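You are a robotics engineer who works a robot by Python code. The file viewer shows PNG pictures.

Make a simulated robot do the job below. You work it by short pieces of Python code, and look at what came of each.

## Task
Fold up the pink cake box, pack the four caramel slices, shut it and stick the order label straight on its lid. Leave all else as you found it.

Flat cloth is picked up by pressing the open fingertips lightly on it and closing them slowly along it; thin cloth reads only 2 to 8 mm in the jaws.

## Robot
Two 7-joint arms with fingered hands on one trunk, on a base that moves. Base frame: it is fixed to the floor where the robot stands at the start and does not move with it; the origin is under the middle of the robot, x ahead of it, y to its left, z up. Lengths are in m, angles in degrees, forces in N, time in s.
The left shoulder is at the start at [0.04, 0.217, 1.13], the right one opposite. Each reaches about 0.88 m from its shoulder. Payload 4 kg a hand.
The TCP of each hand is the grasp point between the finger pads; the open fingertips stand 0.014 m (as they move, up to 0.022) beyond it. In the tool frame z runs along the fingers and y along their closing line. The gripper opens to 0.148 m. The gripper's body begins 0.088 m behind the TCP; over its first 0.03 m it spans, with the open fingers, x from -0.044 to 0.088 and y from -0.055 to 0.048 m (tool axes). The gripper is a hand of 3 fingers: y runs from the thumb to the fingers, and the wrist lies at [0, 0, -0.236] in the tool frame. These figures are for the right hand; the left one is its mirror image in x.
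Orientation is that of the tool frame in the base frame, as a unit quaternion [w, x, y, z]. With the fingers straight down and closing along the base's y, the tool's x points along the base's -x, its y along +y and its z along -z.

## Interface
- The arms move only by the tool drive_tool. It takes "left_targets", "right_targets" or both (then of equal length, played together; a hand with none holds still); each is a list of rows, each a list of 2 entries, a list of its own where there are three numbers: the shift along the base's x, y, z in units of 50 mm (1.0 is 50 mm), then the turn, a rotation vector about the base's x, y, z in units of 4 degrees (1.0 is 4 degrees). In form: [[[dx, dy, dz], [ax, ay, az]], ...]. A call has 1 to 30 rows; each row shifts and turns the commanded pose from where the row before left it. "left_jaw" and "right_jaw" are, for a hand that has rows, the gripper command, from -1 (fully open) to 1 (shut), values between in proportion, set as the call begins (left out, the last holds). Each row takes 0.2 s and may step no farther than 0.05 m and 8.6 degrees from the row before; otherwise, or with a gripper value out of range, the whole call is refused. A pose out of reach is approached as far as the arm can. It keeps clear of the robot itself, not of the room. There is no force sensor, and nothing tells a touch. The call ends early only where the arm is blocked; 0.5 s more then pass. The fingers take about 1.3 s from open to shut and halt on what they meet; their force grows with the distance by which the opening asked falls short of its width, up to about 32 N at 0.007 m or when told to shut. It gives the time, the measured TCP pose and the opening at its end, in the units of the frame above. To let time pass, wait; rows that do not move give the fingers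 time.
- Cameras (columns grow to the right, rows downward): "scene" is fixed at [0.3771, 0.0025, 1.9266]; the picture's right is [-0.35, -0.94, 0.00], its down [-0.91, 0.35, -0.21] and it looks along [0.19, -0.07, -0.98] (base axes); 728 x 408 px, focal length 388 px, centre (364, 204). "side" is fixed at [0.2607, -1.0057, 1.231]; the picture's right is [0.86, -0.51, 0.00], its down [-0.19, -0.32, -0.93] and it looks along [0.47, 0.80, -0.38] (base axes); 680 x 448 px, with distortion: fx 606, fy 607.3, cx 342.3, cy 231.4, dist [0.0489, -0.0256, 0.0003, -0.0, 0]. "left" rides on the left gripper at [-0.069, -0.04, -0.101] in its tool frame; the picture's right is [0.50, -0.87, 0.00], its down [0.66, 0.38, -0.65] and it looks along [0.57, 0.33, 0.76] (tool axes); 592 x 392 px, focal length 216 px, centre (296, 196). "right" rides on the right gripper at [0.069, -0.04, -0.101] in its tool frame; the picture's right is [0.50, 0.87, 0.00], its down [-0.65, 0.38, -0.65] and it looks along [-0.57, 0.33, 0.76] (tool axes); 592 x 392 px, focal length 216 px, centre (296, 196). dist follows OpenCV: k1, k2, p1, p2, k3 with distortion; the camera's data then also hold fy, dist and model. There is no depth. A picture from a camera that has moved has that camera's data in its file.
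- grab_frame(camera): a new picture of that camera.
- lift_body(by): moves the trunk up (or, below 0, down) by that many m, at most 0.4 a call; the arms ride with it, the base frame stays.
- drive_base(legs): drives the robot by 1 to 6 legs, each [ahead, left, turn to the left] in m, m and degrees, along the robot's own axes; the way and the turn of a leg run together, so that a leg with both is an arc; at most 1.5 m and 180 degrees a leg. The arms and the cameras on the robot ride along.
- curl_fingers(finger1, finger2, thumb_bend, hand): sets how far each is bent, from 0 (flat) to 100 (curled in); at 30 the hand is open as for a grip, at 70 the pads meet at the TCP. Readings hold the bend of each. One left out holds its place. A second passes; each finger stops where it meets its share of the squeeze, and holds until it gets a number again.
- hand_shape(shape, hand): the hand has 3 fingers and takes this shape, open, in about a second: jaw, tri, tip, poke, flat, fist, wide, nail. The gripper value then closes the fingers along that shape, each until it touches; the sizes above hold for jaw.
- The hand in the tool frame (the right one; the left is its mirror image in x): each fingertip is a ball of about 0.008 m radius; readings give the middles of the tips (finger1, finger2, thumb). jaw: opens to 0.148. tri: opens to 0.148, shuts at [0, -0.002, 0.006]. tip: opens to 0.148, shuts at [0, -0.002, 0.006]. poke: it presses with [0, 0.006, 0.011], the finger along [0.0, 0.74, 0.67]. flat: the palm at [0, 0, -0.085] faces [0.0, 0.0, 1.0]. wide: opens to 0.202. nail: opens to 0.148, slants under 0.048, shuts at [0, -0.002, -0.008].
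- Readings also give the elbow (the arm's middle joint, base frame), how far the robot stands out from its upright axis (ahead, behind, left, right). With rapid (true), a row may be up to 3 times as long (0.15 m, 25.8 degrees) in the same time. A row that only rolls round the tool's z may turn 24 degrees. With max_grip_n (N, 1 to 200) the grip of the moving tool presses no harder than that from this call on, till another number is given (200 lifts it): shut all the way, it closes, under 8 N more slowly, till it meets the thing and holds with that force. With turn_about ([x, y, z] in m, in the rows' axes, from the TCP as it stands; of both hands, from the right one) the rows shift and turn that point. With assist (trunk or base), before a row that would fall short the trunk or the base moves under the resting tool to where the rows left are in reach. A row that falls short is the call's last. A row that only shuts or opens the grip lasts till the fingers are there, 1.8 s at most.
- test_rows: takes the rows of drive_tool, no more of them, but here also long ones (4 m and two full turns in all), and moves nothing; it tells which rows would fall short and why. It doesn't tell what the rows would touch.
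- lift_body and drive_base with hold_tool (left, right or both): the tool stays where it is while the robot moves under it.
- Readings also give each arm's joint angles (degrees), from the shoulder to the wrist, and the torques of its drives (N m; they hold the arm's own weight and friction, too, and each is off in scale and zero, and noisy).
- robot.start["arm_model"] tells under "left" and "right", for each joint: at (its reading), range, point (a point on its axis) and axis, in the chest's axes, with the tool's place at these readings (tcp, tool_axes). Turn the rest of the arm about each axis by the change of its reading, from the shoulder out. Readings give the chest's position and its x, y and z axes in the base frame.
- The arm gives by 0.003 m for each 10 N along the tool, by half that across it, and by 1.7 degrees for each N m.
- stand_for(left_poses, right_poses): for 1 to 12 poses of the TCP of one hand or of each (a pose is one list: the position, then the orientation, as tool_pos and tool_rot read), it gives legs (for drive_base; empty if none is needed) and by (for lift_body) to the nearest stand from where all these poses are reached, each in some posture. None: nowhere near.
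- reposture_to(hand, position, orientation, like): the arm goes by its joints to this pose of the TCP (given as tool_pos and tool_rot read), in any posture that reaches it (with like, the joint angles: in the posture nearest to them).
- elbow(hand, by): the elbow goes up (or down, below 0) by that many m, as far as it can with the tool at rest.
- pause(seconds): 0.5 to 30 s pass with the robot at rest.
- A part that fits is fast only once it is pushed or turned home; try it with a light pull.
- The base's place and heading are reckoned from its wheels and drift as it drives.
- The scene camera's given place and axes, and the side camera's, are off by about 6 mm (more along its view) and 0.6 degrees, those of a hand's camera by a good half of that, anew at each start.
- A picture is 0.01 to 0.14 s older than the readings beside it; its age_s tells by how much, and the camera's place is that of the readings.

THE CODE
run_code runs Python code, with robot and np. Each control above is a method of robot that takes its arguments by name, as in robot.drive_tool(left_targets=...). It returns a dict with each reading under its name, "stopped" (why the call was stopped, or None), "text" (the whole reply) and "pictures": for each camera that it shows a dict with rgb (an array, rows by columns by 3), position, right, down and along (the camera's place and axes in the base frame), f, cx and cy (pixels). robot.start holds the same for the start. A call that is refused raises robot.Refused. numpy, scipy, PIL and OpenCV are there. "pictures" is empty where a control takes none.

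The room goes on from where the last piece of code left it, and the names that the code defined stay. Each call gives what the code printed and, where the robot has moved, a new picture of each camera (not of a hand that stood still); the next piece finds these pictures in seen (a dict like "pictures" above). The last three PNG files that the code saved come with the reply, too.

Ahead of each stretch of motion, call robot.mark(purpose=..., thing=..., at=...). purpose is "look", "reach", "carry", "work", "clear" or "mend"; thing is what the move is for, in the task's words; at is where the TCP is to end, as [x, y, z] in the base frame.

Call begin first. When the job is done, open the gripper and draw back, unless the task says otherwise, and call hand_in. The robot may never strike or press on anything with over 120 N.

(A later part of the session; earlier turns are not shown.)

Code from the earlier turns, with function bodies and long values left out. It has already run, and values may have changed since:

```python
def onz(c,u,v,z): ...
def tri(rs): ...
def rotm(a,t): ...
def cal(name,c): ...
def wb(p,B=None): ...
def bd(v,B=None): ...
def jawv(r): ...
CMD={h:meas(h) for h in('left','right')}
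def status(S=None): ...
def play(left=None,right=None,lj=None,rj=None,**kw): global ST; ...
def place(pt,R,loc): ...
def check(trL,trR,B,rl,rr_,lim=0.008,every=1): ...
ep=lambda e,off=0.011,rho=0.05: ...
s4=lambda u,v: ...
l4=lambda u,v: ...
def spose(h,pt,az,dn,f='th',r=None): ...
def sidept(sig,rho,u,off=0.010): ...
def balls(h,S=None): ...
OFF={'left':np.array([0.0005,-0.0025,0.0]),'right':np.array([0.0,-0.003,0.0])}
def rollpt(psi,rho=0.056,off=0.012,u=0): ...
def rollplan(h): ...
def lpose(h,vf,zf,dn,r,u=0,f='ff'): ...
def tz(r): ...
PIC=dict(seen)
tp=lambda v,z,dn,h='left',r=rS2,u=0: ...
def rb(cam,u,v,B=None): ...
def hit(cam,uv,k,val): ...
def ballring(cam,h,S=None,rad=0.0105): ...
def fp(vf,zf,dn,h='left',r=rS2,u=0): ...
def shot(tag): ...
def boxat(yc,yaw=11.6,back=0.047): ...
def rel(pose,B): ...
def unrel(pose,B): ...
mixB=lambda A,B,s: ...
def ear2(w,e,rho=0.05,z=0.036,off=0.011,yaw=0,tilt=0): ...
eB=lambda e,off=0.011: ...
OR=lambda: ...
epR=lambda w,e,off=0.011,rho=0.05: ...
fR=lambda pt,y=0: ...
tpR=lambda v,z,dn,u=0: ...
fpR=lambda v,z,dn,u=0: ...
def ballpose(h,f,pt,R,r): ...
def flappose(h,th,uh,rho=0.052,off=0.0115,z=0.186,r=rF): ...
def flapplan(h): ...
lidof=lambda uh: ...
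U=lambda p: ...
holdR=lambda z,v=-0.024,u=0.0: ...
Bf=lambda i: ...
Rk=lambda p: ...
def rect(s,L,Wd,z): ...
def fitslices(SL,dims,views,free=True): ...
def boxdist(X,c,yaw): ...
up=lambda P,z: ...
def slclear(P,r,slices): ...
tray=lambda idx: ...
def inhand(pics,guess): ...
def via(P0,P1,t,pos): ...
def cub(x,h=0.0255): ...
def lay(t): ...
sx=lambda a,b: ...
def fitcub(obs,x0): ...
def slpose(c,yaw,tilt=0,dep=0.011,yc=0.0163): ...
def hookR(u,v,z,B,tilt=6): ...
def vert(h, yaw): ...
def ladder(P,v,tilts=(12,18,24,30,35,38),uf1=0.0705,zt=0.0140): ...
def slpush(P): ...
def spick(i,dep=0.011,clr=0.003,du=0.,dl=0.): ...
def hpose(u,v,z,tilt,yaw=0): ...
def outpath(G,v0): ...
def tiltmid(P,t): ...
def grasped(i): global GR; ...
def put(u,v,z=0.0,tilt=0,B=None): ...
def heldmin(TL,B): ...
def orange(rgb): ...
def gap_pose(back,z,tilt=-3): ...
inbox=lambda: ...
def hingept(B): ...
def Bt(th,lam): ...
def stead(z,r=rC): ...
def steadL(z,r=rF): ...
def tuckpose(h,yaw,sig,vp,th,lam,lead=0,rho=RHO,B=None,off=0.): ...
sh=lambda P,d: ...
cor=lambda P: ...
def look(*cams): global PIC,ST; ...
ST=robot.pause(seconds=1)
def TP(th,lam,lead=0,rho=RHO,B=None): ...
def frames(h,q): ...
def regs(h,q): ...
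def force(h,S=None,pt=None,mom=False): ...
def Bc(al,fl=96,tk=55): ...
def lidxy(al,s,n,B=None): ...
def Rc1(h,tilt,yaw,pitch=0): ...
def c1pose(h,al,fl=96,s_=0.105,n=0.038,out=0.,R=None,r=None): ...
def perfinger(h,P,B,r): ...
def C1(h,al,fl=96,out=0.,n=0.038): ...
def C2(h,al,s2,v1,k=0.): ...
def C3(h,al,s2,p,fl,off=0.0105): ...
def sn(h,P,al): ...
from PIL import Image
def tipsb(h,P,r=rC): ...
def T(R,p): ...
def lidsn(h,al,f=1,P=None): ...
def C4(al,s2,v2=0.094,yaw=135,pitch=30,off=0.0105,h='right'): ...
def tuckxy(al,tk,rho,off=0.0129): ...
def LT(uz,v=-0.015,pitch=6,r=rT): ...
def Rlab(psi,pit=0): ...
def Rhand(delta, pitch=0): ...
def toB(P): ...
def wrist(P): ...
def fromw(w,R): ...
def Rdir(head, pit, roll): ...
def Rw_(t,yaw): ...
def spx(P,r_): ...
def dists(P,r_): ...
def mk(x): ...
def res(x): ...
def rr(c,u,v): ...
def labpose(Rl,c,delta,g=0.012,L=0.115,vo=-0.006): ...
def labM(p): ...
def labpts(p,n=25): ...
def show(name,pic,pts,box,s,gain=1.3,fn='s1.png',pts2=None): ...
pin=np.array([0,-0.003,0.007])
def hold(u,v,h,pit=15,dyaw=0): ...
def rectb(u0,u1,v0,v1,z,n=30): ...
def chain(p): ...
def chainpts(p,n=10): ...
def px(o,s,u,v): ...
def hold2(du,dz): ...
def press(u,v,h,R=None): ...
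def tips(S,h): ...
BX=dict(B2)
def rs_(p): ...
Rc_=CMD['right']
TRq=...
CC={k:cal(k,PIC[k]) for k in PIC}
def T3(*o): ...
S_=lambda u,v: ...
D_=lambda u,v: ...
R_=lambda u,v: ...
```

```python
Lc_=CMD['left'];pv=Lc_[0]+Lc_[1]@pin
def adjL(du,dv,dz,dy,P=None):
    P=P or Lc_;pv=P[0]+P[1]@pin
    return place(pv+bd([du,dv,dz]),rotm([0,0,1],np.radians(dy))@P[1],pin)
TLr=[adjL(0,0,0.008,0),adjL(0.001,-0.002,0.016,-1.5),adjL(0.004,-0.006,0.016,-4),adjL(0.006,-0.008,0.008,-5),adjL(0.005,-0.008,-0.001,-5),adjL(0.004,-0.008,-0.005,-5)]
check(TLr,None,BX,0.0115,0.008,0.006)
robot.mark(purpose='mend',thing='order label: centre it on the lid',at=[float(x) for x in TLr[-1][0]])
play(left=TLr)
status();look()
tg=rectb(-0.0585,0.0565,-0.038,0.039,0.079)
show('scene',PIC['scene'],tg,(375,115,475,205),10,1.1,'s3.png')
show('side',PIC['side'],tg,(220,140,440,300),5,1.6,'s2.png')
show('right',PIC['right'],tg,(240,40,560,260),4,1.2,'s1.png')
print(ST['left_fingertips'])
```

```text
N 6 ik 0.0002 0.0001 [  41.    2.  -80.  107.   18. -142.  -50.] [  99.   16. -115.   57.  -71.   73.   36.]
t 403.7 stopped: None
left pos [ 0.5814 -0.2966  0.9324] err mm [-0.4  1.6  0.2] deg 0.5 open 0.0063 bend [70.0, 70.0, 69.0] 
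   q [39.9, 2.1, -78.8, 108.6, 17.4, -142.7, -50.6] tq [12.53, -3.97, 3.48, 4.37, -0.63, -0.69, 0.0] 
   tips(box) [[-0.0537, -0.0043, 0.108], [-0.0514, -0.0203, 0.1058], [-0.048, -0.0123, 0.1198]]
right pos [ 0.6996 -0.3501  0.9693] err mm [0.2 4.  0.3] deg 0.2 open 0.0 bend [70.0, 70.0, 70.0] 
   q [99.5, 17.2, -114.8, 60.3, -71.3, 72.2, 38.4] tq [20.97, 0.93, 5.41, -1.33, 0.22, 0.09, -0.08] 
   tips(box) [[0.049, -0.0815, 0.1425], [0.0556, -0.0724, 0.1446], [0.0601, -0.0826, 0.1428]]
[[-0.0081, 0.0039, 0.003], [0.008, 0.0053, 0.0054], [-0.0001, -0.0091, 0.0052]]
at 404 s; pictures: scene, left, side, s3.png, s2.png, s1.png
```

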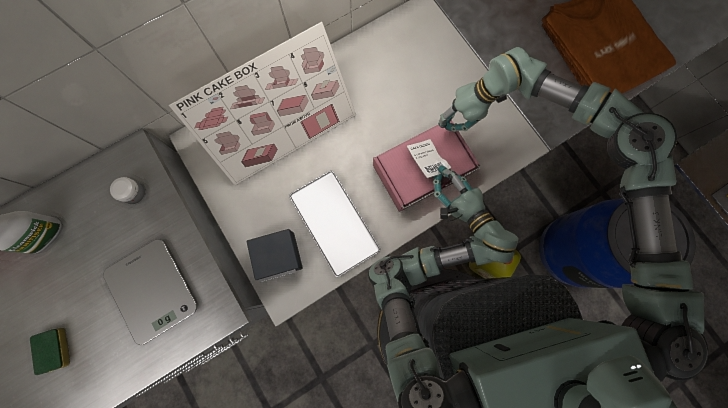

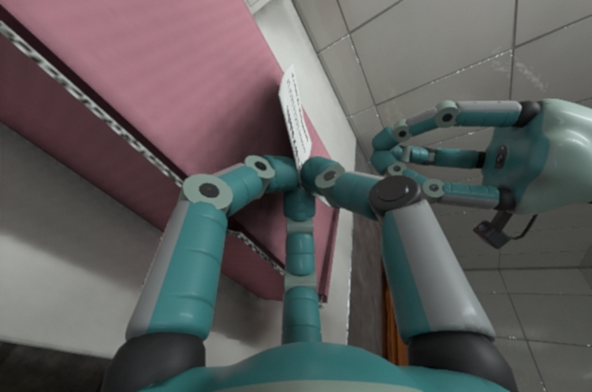

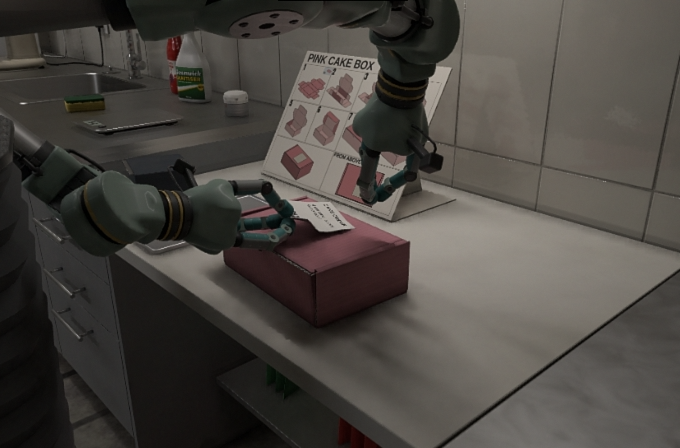

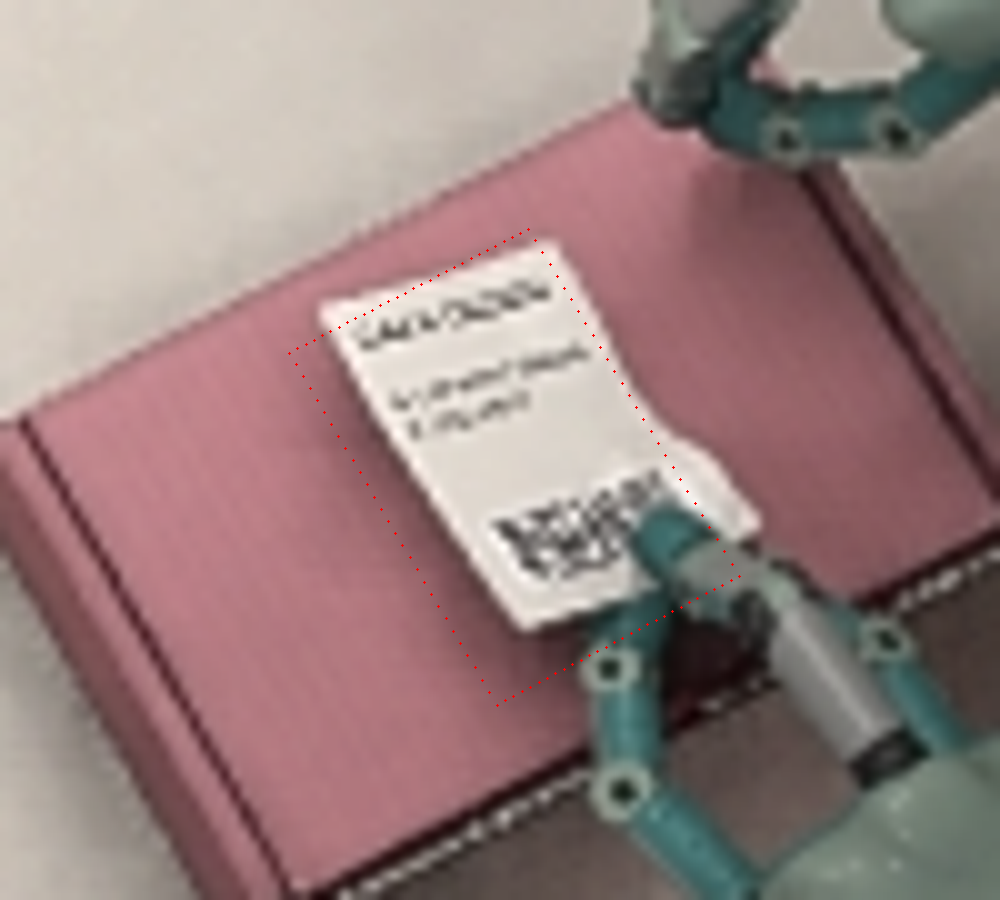

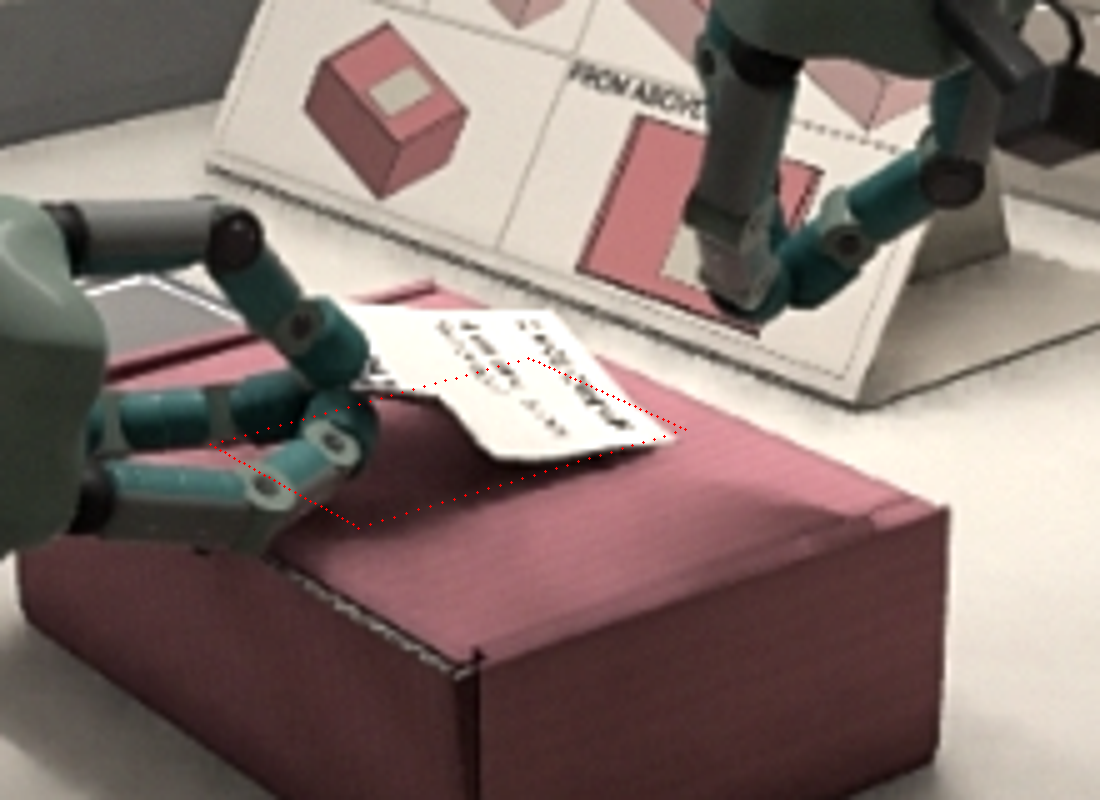

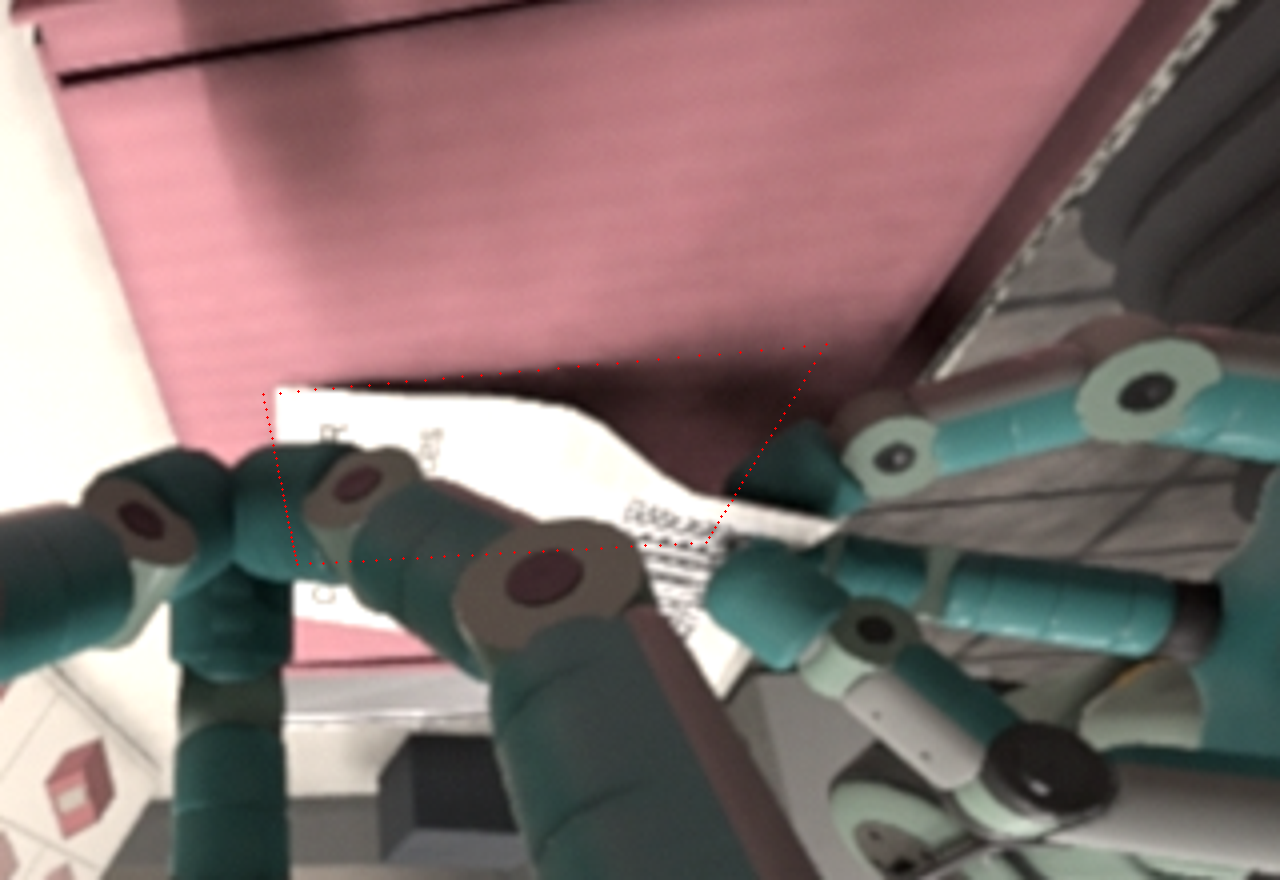

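```python
CC={k:cal(k,PIC[k]) for k in PIC}
o={'BR':T3(S_(553,238),D_(678,442),R_(277,387)),'BL':T3(S_(318,302),D_(552,311)),'FL':T3(S_(524,632),R_(722,700)),'FR':T3(S_(762,524),R_(840,518))}
for k in o: print(k,o[k])
d=(o['BL'][0]+o['BR'][0]-o['FL'][0]-o['FR'][0])/2;cen=np.mean([o[k][0] for k in o],0);yw=np.degrees(np.arctan2(d[1],d[0]));print(cen,yw)
if abs(yw)<3 and abs(cen[1])<0.006:
    robot.mark(purpose='clear',thing='order label: open the pinch',at=[float(x) for x in CMD['left'][0]])
    play(left=[CMD['left']],lj=jawv(0.0155))
    status();look()
    show('scene',PIC['scene'],tg,(375,115,475,205),10,1.1,'s3.png')
    show('side',PIC['side'],tg,(220,140,440,300),5,1.6,'s2.png')
    show('right',PIC['right'],tg,(240,40,560,260),4,1.2,'s1.png')
```

```text
BR (array([ 0.0515, -0.0418,  0.0789]), array([0.001 , 0.0015, 0.0019]))
BL (array([0.0601, 0.0301, 0.0966]), array([0.0009, 0.0009]))
FL (array([-0.0522,  0.0357,  0.1273]), array([0.0001, 0.0001]))
FR (array([-0.0537, -0.0364,  0.1186]), array([0.0016, 0.0016]))
[ 0.0014 -0.0031  0.1053] -2.8952507737136175
t 404.7 stopped: None
left pos [ 0.5815 -0.2965  0.9327] err mm [-0.3  1.7  0.5] deg 0.4 open 0.0162 bend [66.0, 64.0, 66.0] 
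   q [39.9, 2.1, -78.8, 108.6, 17.5, -142.7, -50.6] tq [12.45, -4.82, 3.74, 4.03, -0.7, -0.72, -0.1] 
   tips(box) [[-0.0511, 0.0007, 0.1038], [-0.0514, -0.0294, 0.1027], [-0.0461, -0.0127, 0.1266]]
right pos [ 0.6996 -0.3501  0.9693] err mm [0.2 4.  0.3] deg 0.2 open 0.0 bend [70.0, 70.0, 70.0] 
   q [99.5, 17.2, -114.8, 60.3, -71.3, 72.2, 38.4] tq [20.91, 0.45, 5.39, -1.11, 0.18, -0.02, -0.05] 
   tips(box) [[0.049, -0.0815, 0.1425], [0.0556, -0.0724, 0.1446], [0.0601, -0.0826, 0.1428]]
at 405 s; pictures: scene, left, side, s3.png, s2.png, s1.png
```

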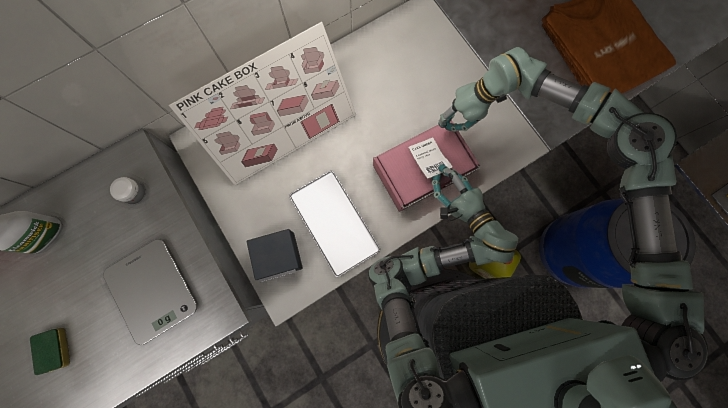

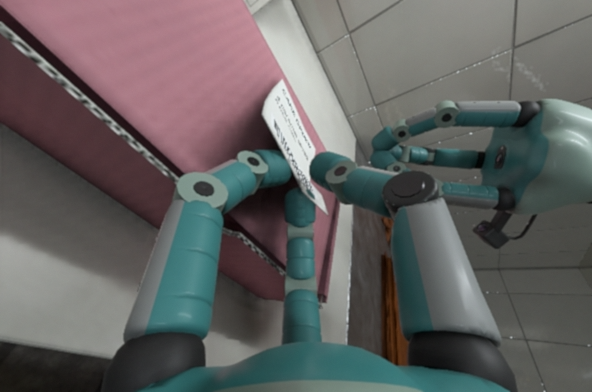

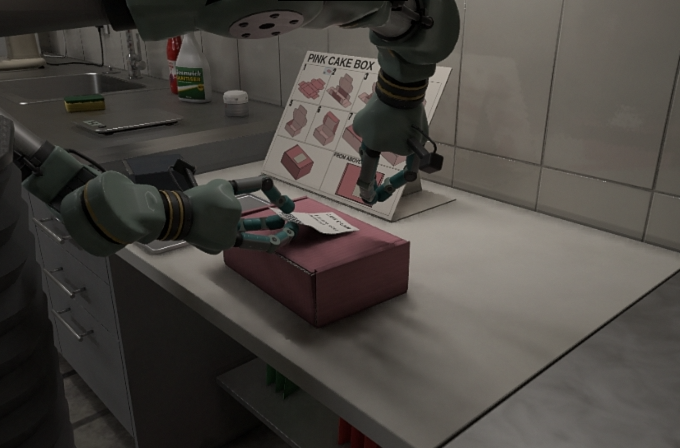

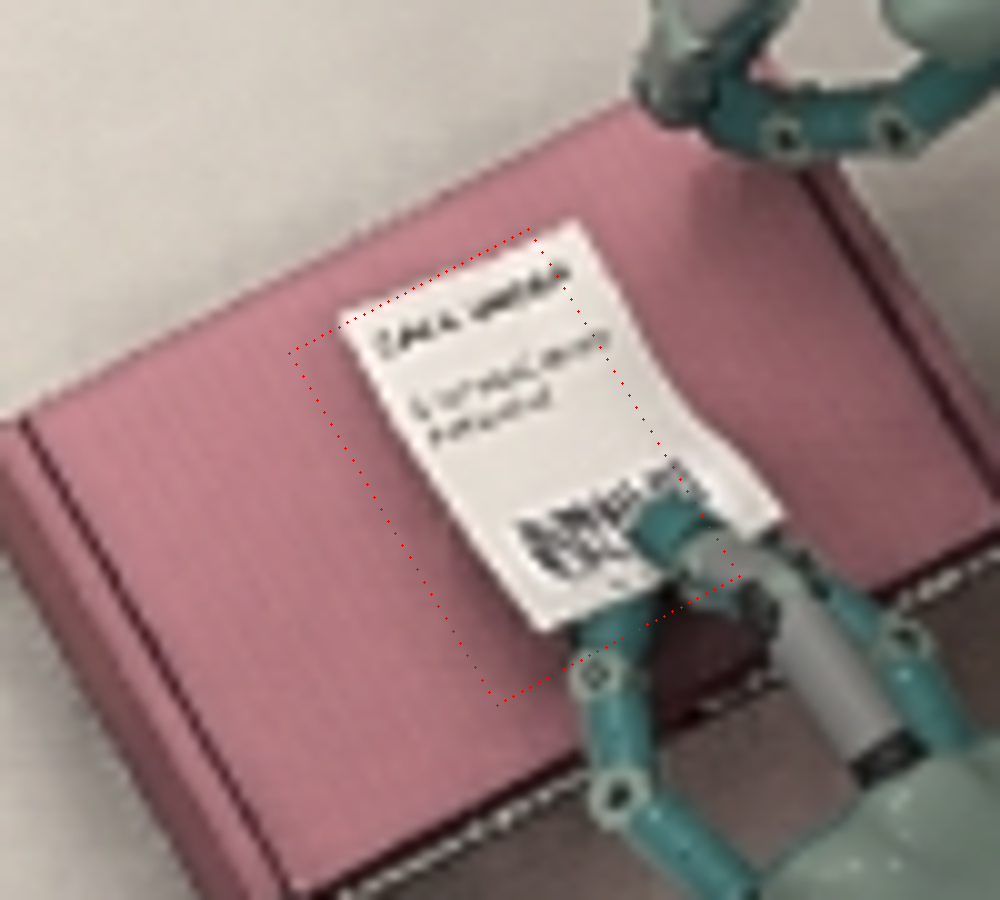

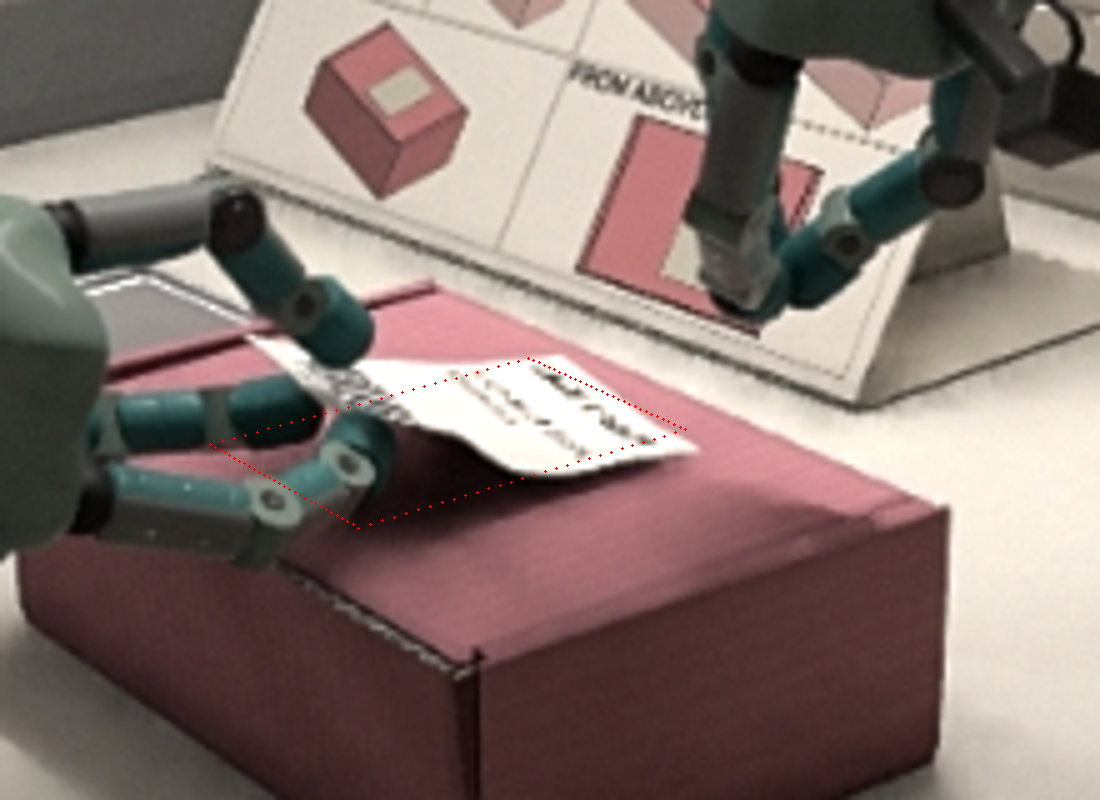

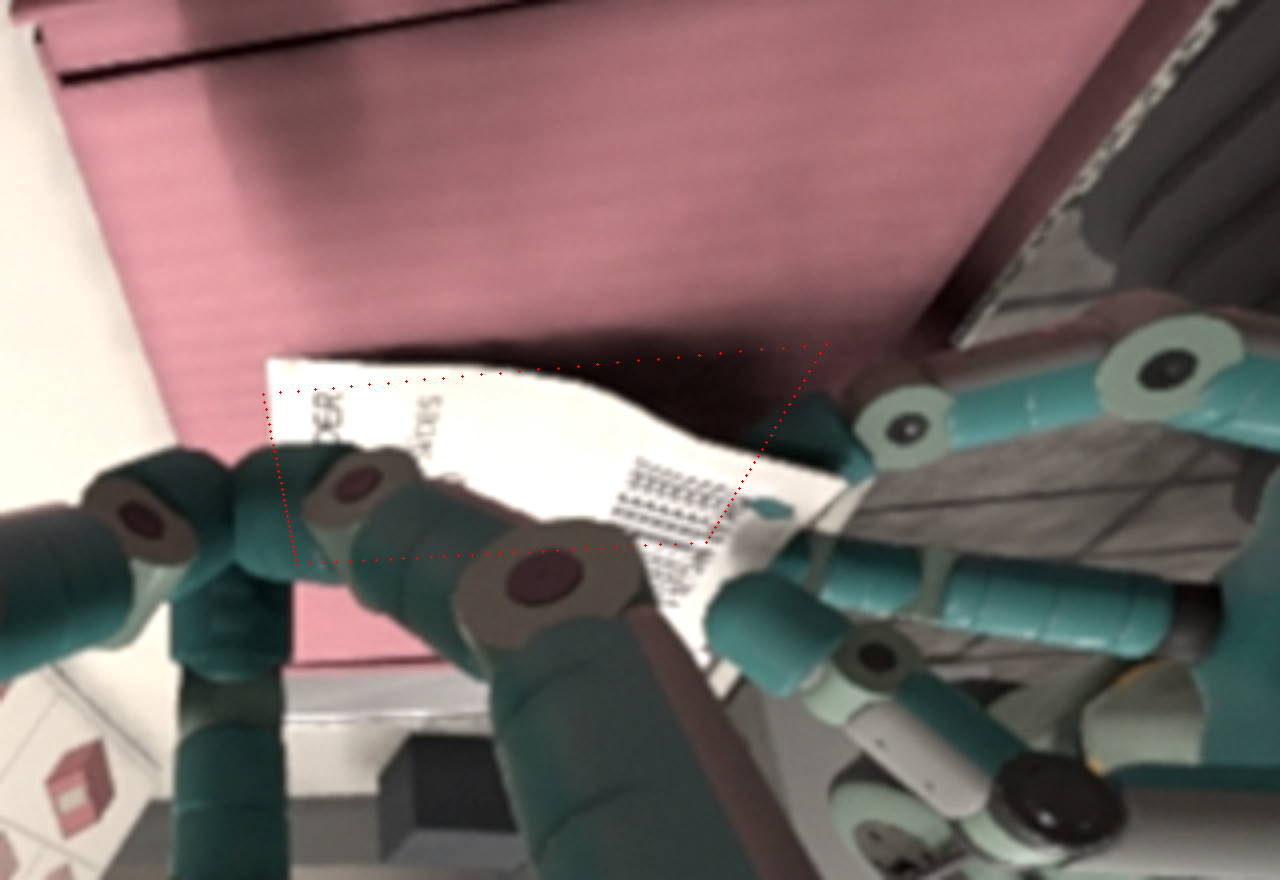

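```python
CC={k:cal(k,PIC[k]) for k in PIC}
o={'BR':T3(S_(577,217),D_(703,451),R_(268,358)),'BL':T3(S_(338,315),D_(562,354)),'FL':T3(S_(538,634),D_(247,337),R_(722,700)),'FR':T3(S_(784,516),R_(852,485))}
for k in o: print(k,o[k])
d=(o['BL'][0]+o['BR'][0]-o['FL'][0]-o['FR'][0])/2;e=(o['BL'][0]+o['FL'][0]-o['BR'][0]-o['FR'][0])/2;cen=np.mean([o[k][0] for k in o],0)
print(cen,np.degrees(np.arctan2(d[1],d[0])),np.degrees(np.arctan2(-e[0],e[1])))
for n,uv,z in(('BR',(577,217),.079),('BL',(338,315),.080),('FL',(538,634),o['FL'][0][2]),('FR',(784,516),o['FR'][0][2])): print(n,wb(onz(CC['scene'],*px((375,115),10,*uv),0.82+z)).round(4))
show('left',PIC['left'],None,(210,60,380,240),5,1.3,'s2.png')
```

```text
BR (array([ 0.0531, -0.0509,  0.0788]), array([0.0009, 0.0015, 0.0015]))
BL (array([0.058 , 0.0234, 0.0847]), array([0.0003, 0.0003]))
FL (array([-0.052 ,  0.0306,  0.1208]), array([0.0014, 0.0077, 0.0079]))
FR (array([-0.0538, -0.0434,  0.116 ]), array([0.002, 0.002]))
[ 0.0013 -0.0101  0.1001] -3.877187472079669 -2.5867893458457387
BR [ 0.0532 -0.0517  0.079 ]
BL [0.0595 0.0219 0.08  ]
FL [-0.0534  0.0309  0.1208]
FR [-0.0555 -0.0444  0.116 ]
at 405 s; pictures: s2.png
```

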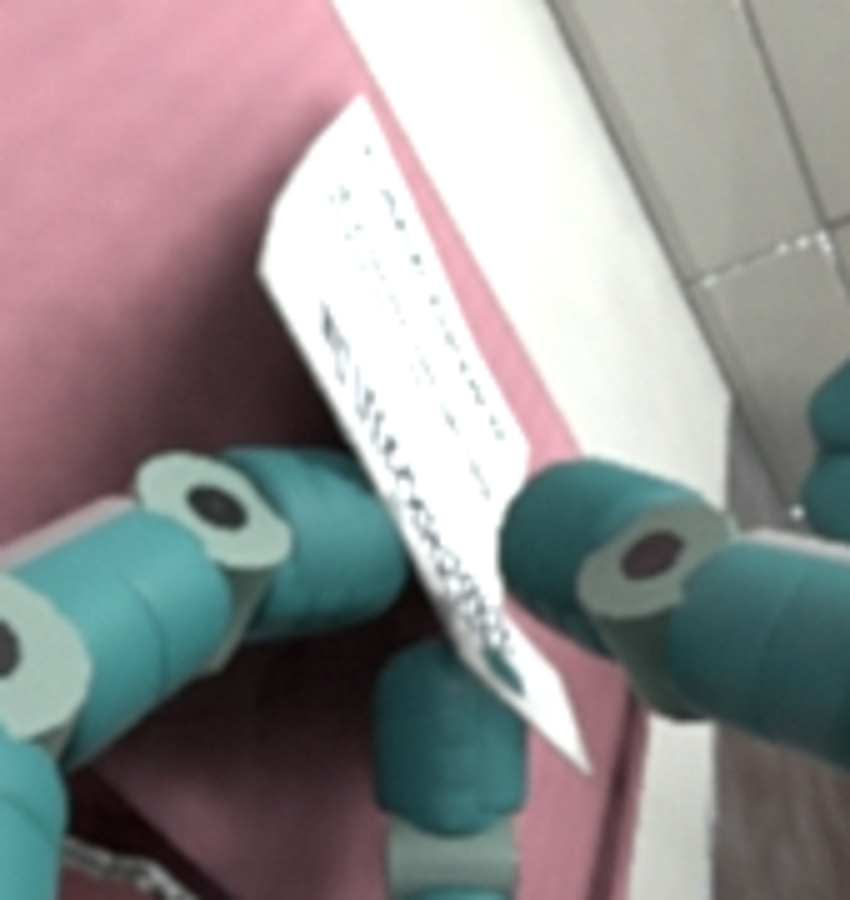

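```python
Lc_=CMD['left']
TLs=[adjL(0,0.002,0.001,1.0),adjL(0,0.005,0.001,2.3),adjL(0,0.007,0.0,3.2)]
robot.mark(purpose='mend',thing='order label: centre it on the lid',at=[float(x) for x in TLs[-1][0]])
play(left=TLs)
look()
show('scene',PIC['scene'],tg,(375,115,475,205),10,1.1,'s3.png')
show('side',PIC['side'],tg,(220,140,440,300),5,1.6,'s2.png')
show('right',PIC['right'],tg,(240,40,560,260),4,1.2,'s1.png')
```

```text
at 407 s; pictures: scene, left, side, s3.png, s2.png, s1.png
```

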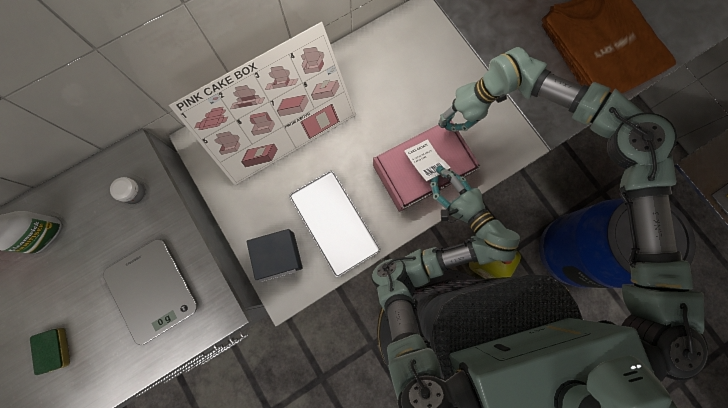

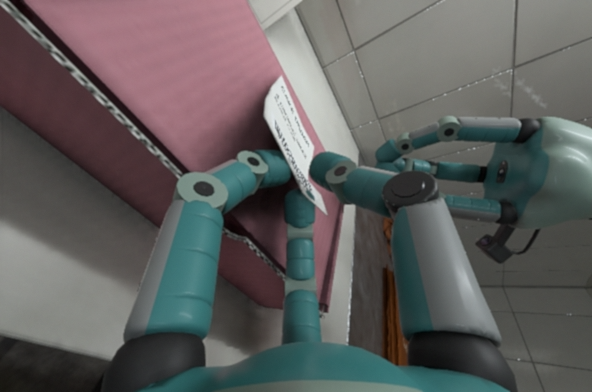

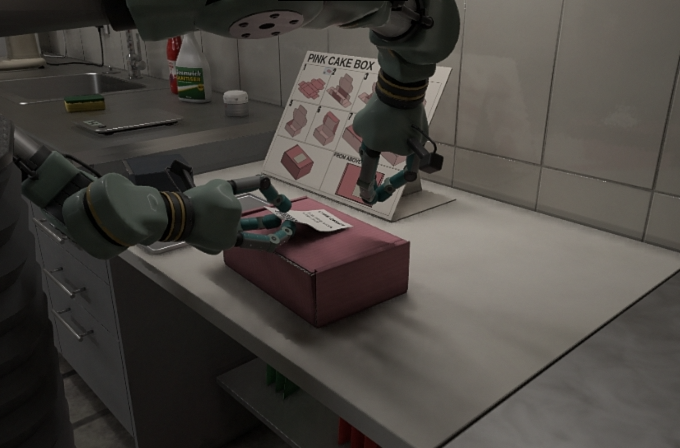

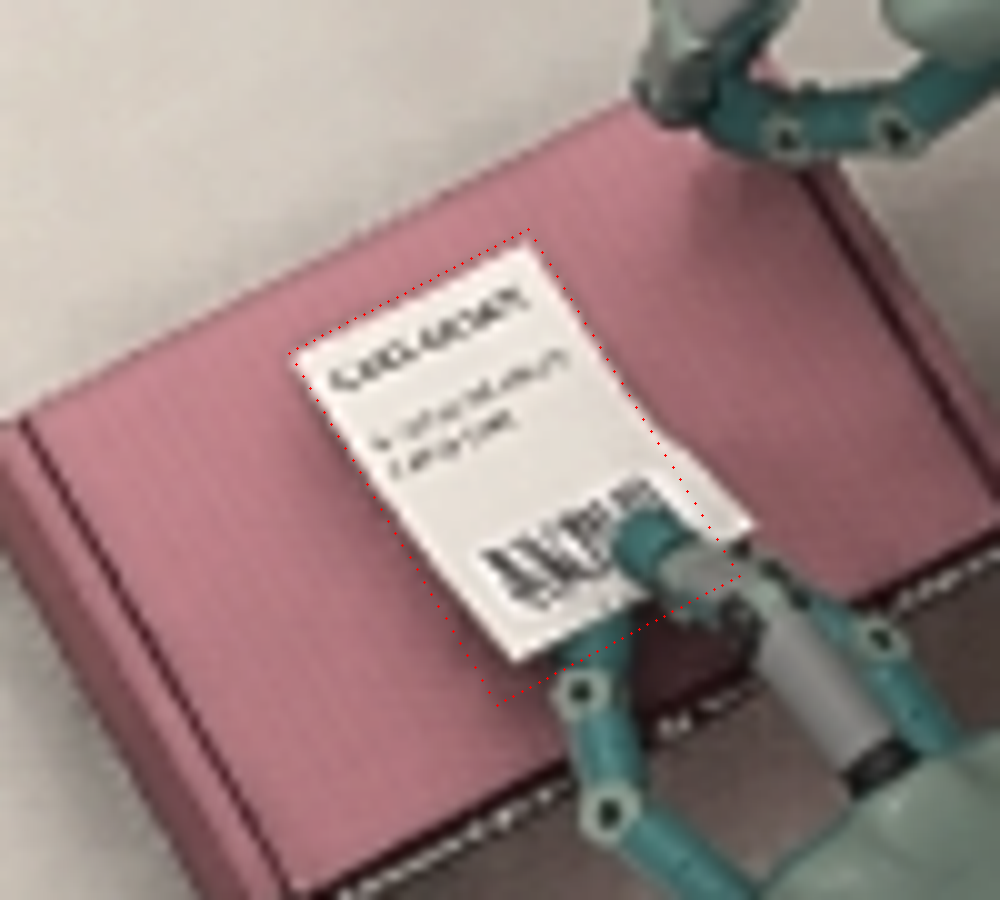

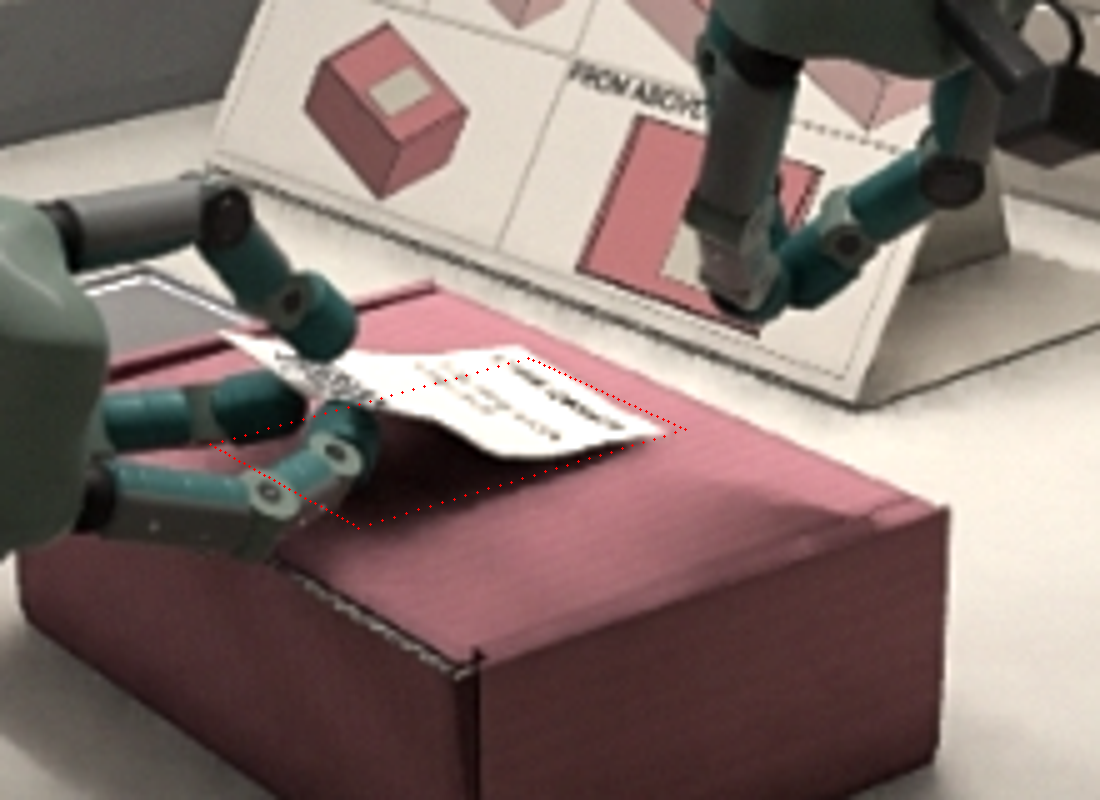

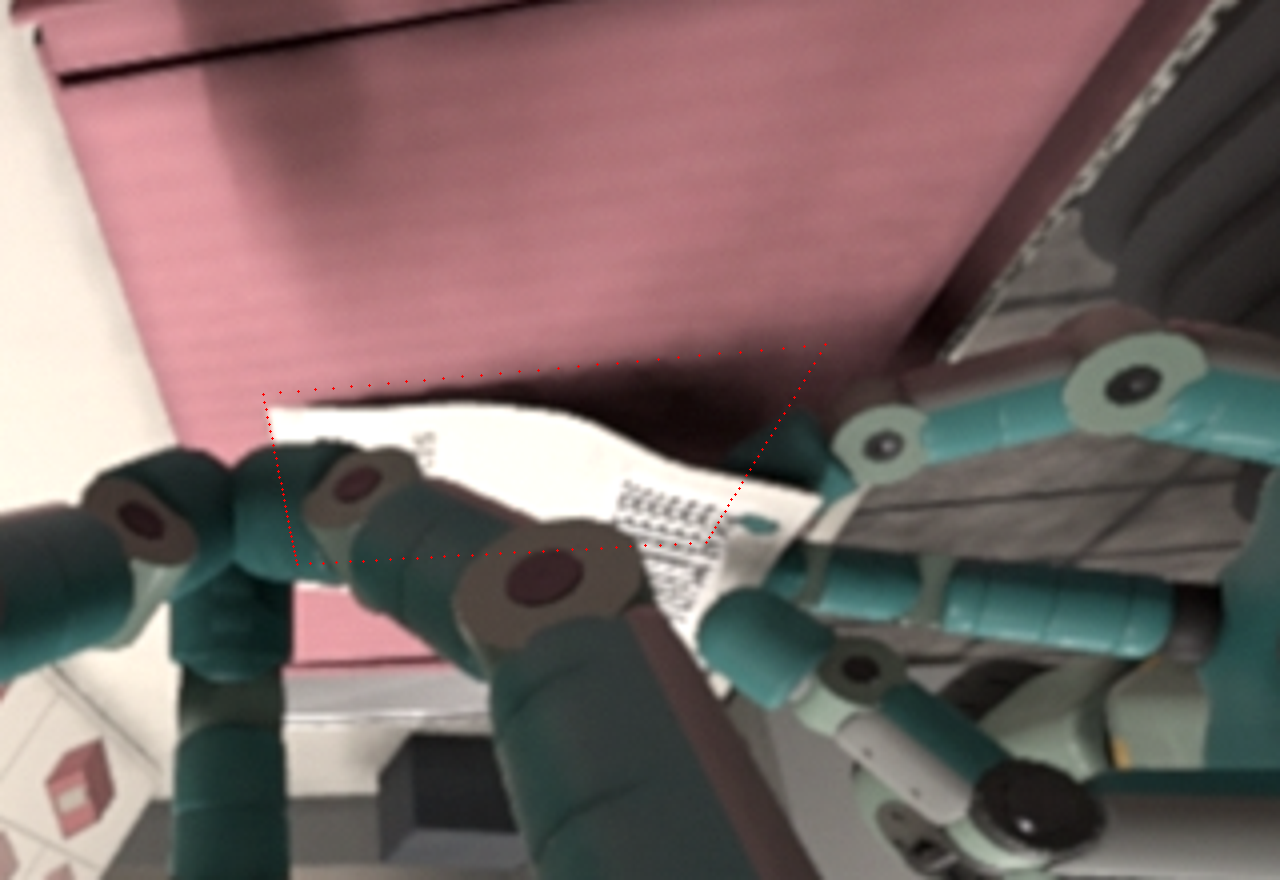

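```python
OFF['right']=np.array([0.0,-0.0045,0.0])
Rp=Rc1('right',22,135,8)
TRt=[press(0.036,-0.058,0.050),press(0.030,-0.028,0.041),press(0.028,-0.007,0.028),press(0.028,0,0.014),press(0.028,0,0.004),press(0.028,0,-0.003),press(0.028,0,-0.008)]
check([CMD['left']],TRt,BX,0.0155,0.008,0.004)
robot.mark(purpose='work',thing='order label: press its far part on',at=[float(x) for x in TRt[-1][0]])
play(right=TRt+[TRt[-1]]*3)
status();look()
show('scene',PIC['scene'],tg,(375,115,475,205),10,1.1,'s3.png')
show('side',PIC['side'],tg,(220,140,440,300),5,1.6,'s2.png')
show('right',PIC['right'],tg,(200,20,592,280),3,1.6,'s1.png')
```

```text
3 L {'other': 'th2 20'} R {}
4 L {'other': 'th2 18'} R {'lid': 'f12 1'}
5 L {'other': 'th2 19'} R {'lid': 'f12 -6'}
6 L {'other': 'th2 20'} R {'lid': 'f12 -11'}
N 7 ik 0.0002 0.0003 [  39.    1.  -77.  106.   17. -144.  -50.] [  95.   12. -116.   66.  -74.   59.   57.]
t 408.9 stopped: None
left pos [ 0.5776 -0.2902  0.9316] err mm [-3.3  1.5 -0.6] deg 0.4 open 0.015 bend [66.0, 66.0, 66.0] 
   q [38.3, 0.9, -77.0, 107.2, 16.4, -144.8, -49.9] tq [12.21, -4.68, 3.7, 4.36, -0.64, -0.61, 0.02] 
   tips(box) [[-0.0548, 0.0077, 0.1027], [-0.0542, -0.0186, 0.1037], [-0.0491, -0.0054, 0.1255]]
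right pos [ 0.6695 -0.2728  0.9162] err mm [-2.9  3.3  6.7] deg 0.3 open 0.0 bend [71.0, 70.0, 70.0] 
   q [95.8, 11.9, -115.8, 68.4, -75.3, 58.6, 59.3] tq [14.01, 0.79, 1.66, 0.22, -0.64, 0.13, -0.02] 
   tips(box) [[0.0293, 0.0012, 0.089], [0.0368, 0.0082, 0.0915], [0.0401, -0.0027, 0.0909]]
at 409 s; pictures: scene, right, side, s3.png, s2.png, s1.png
```

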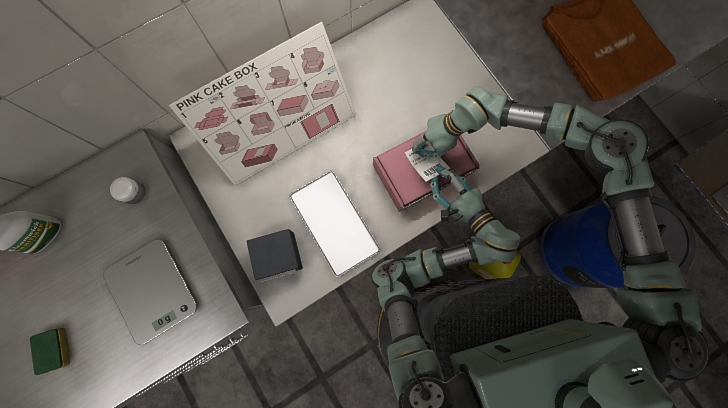

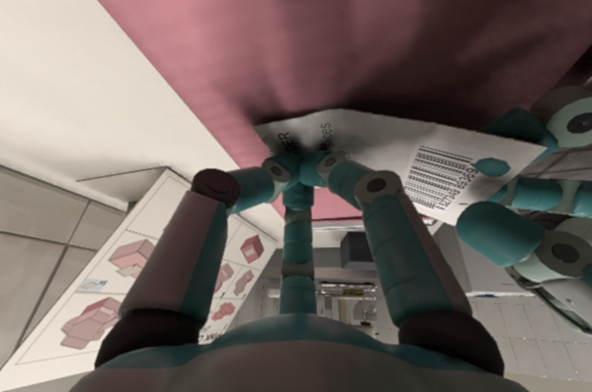

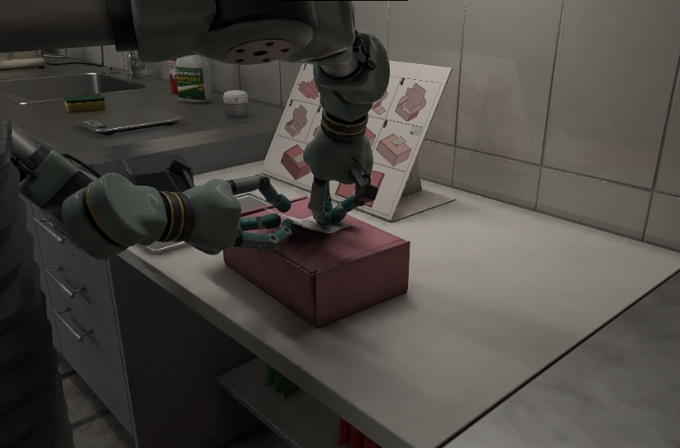

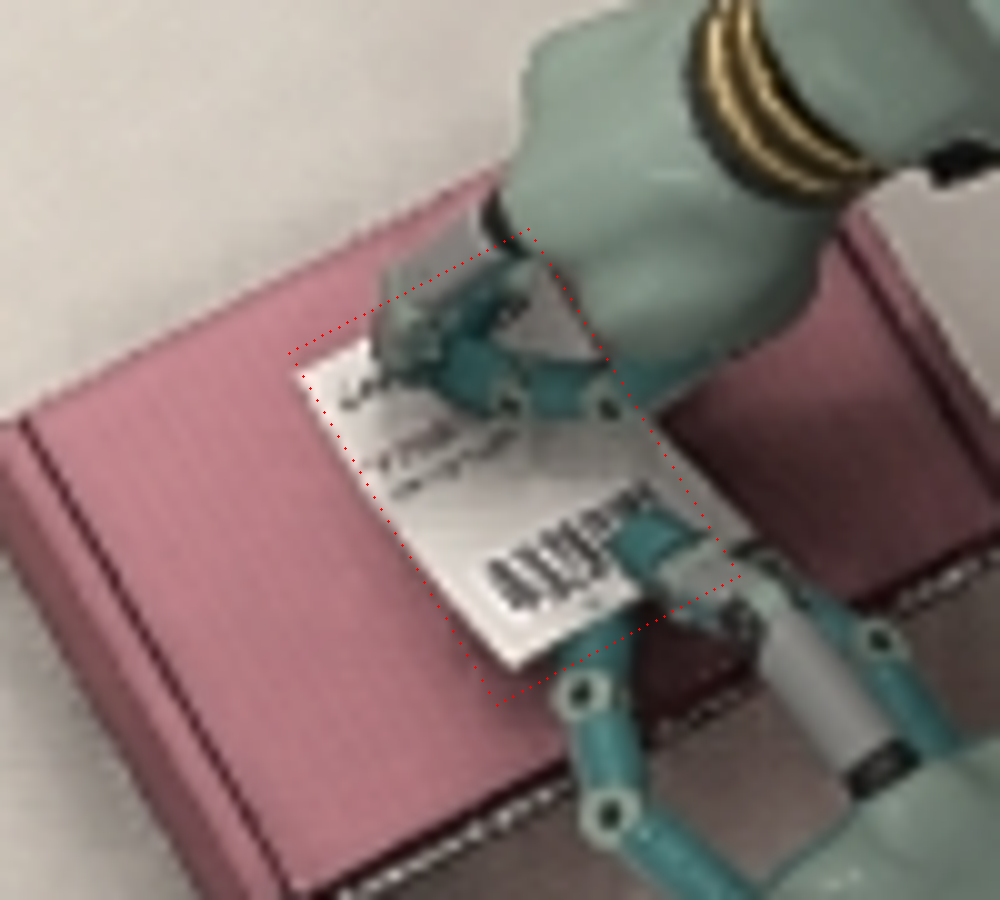

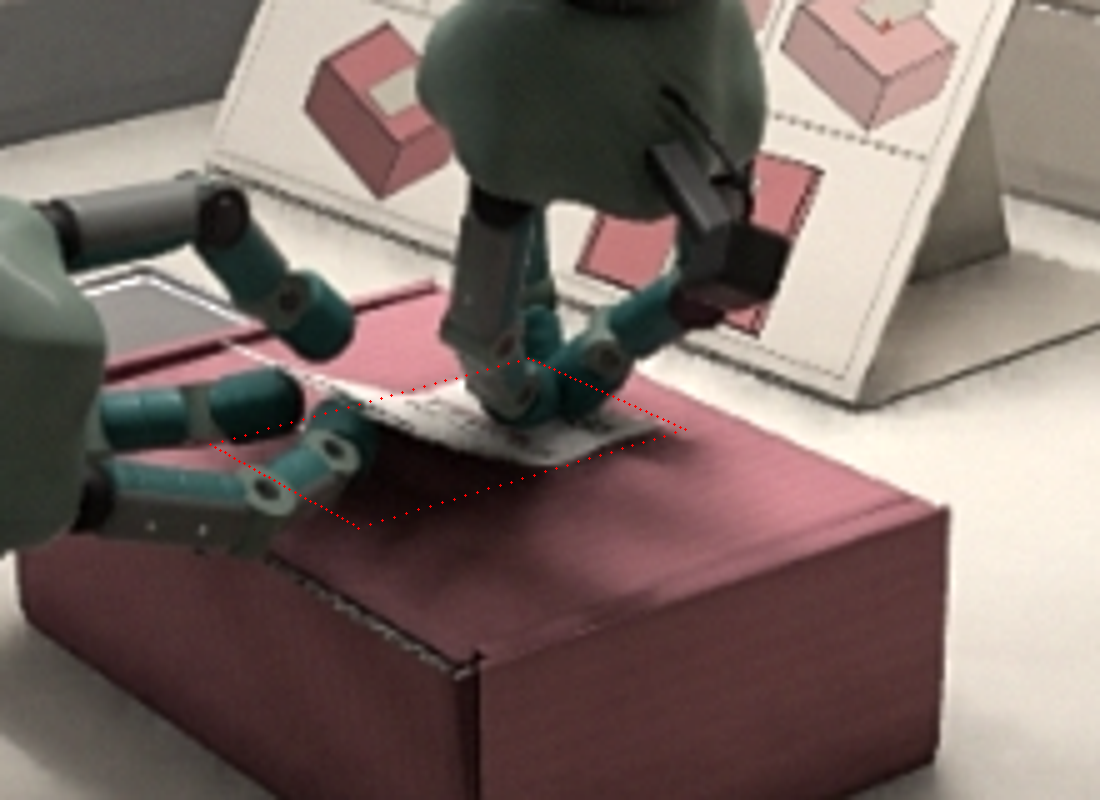

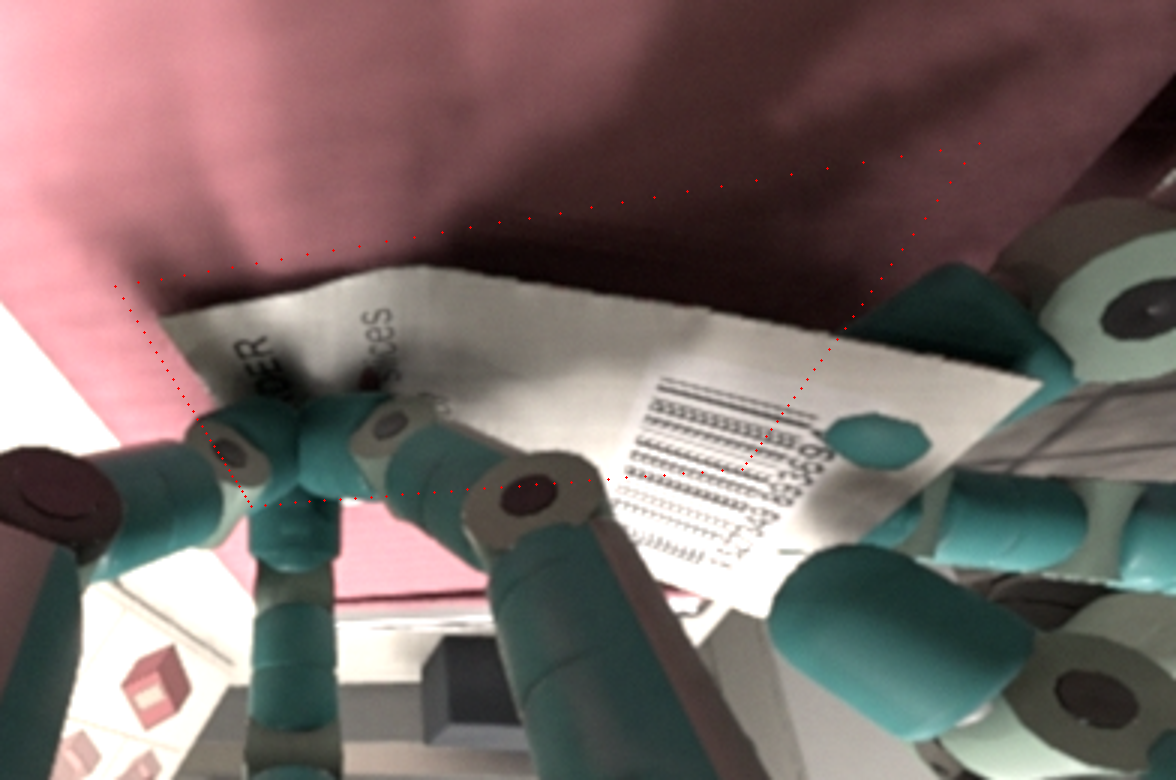

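```python
PICc=dict(PIC)
robot.mark(purpose='clear',thing='order label: let go of its near end',at=[float(x) for x in sh(CMD['left'],[-0.035,0,0.005])[0]])
ST=robot.curl_fingers(thumb_bend=45,hand='left')
look('right','left');PICd=dict(PIC)
Lc_=CMD['left']
play(left=[sh(Lc_,[-0.0035,0,0])])
status();look()
ims=[np.clip(P['right']['rgb']*1.6,0,255).astype(np.uint8)[80:260,230:592] for P in(PICc,PICd,PIC)]
Image.fromarray(np.vstack(ims)).resize((905,1350),Image.BICUBIC).save('s1.png')
ims=[np.clip(P['left']['rgb']*1.3,0,255).astype(np.uint8)[60:240,220:360] for P in(PICc,PICd,PIC)]
Image.fromarray(np.hstack(ims)).resize((1470,630),Image.BICUBIC).save('s2.png')
```

```text
t 411.1 stopped: None
left pos [ 0.5751 -0.2896  0.9318] err mm [-2.3  2.6 -0.4] deg 0.4 open 0.0476 bend [66.0, 65.0, 45.0] 
   q [37.8, 0.6, -77.0, 107.4, 16.1, -145.3, -49.9] tq [11.74, -6.47, 3.35, 5.66, -0.77, -0.76, -0.06] 
   tips(box) [[-0.0572, 0.0086, 0.1029], [-0.0558, -0.0176, 0.1012], [-0.0414, -0.0039, 0.1621]]
right pos [ 0.6696 -0.2727  0.9162] err mm [-2.8  3.4  6.7] deg 0.3 open 0.0 bend [71.0, 70.0, 70.0] 
   q [95.8, 12.0, -115.8, 68.5, -75.4, 58.6, 59.4] tq [13.16, -0.39, 2.18, -0.66, -0.62, 0.02, -0.11] 
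   tips(box) [[0.0294, 0.0013, 0.089], [0.0369, 0.0083, 0.0915], [0.0403, -0.0026, 0.0909]]
at 411 s; pictures: scene, left, side, s1.png, s2.png
```

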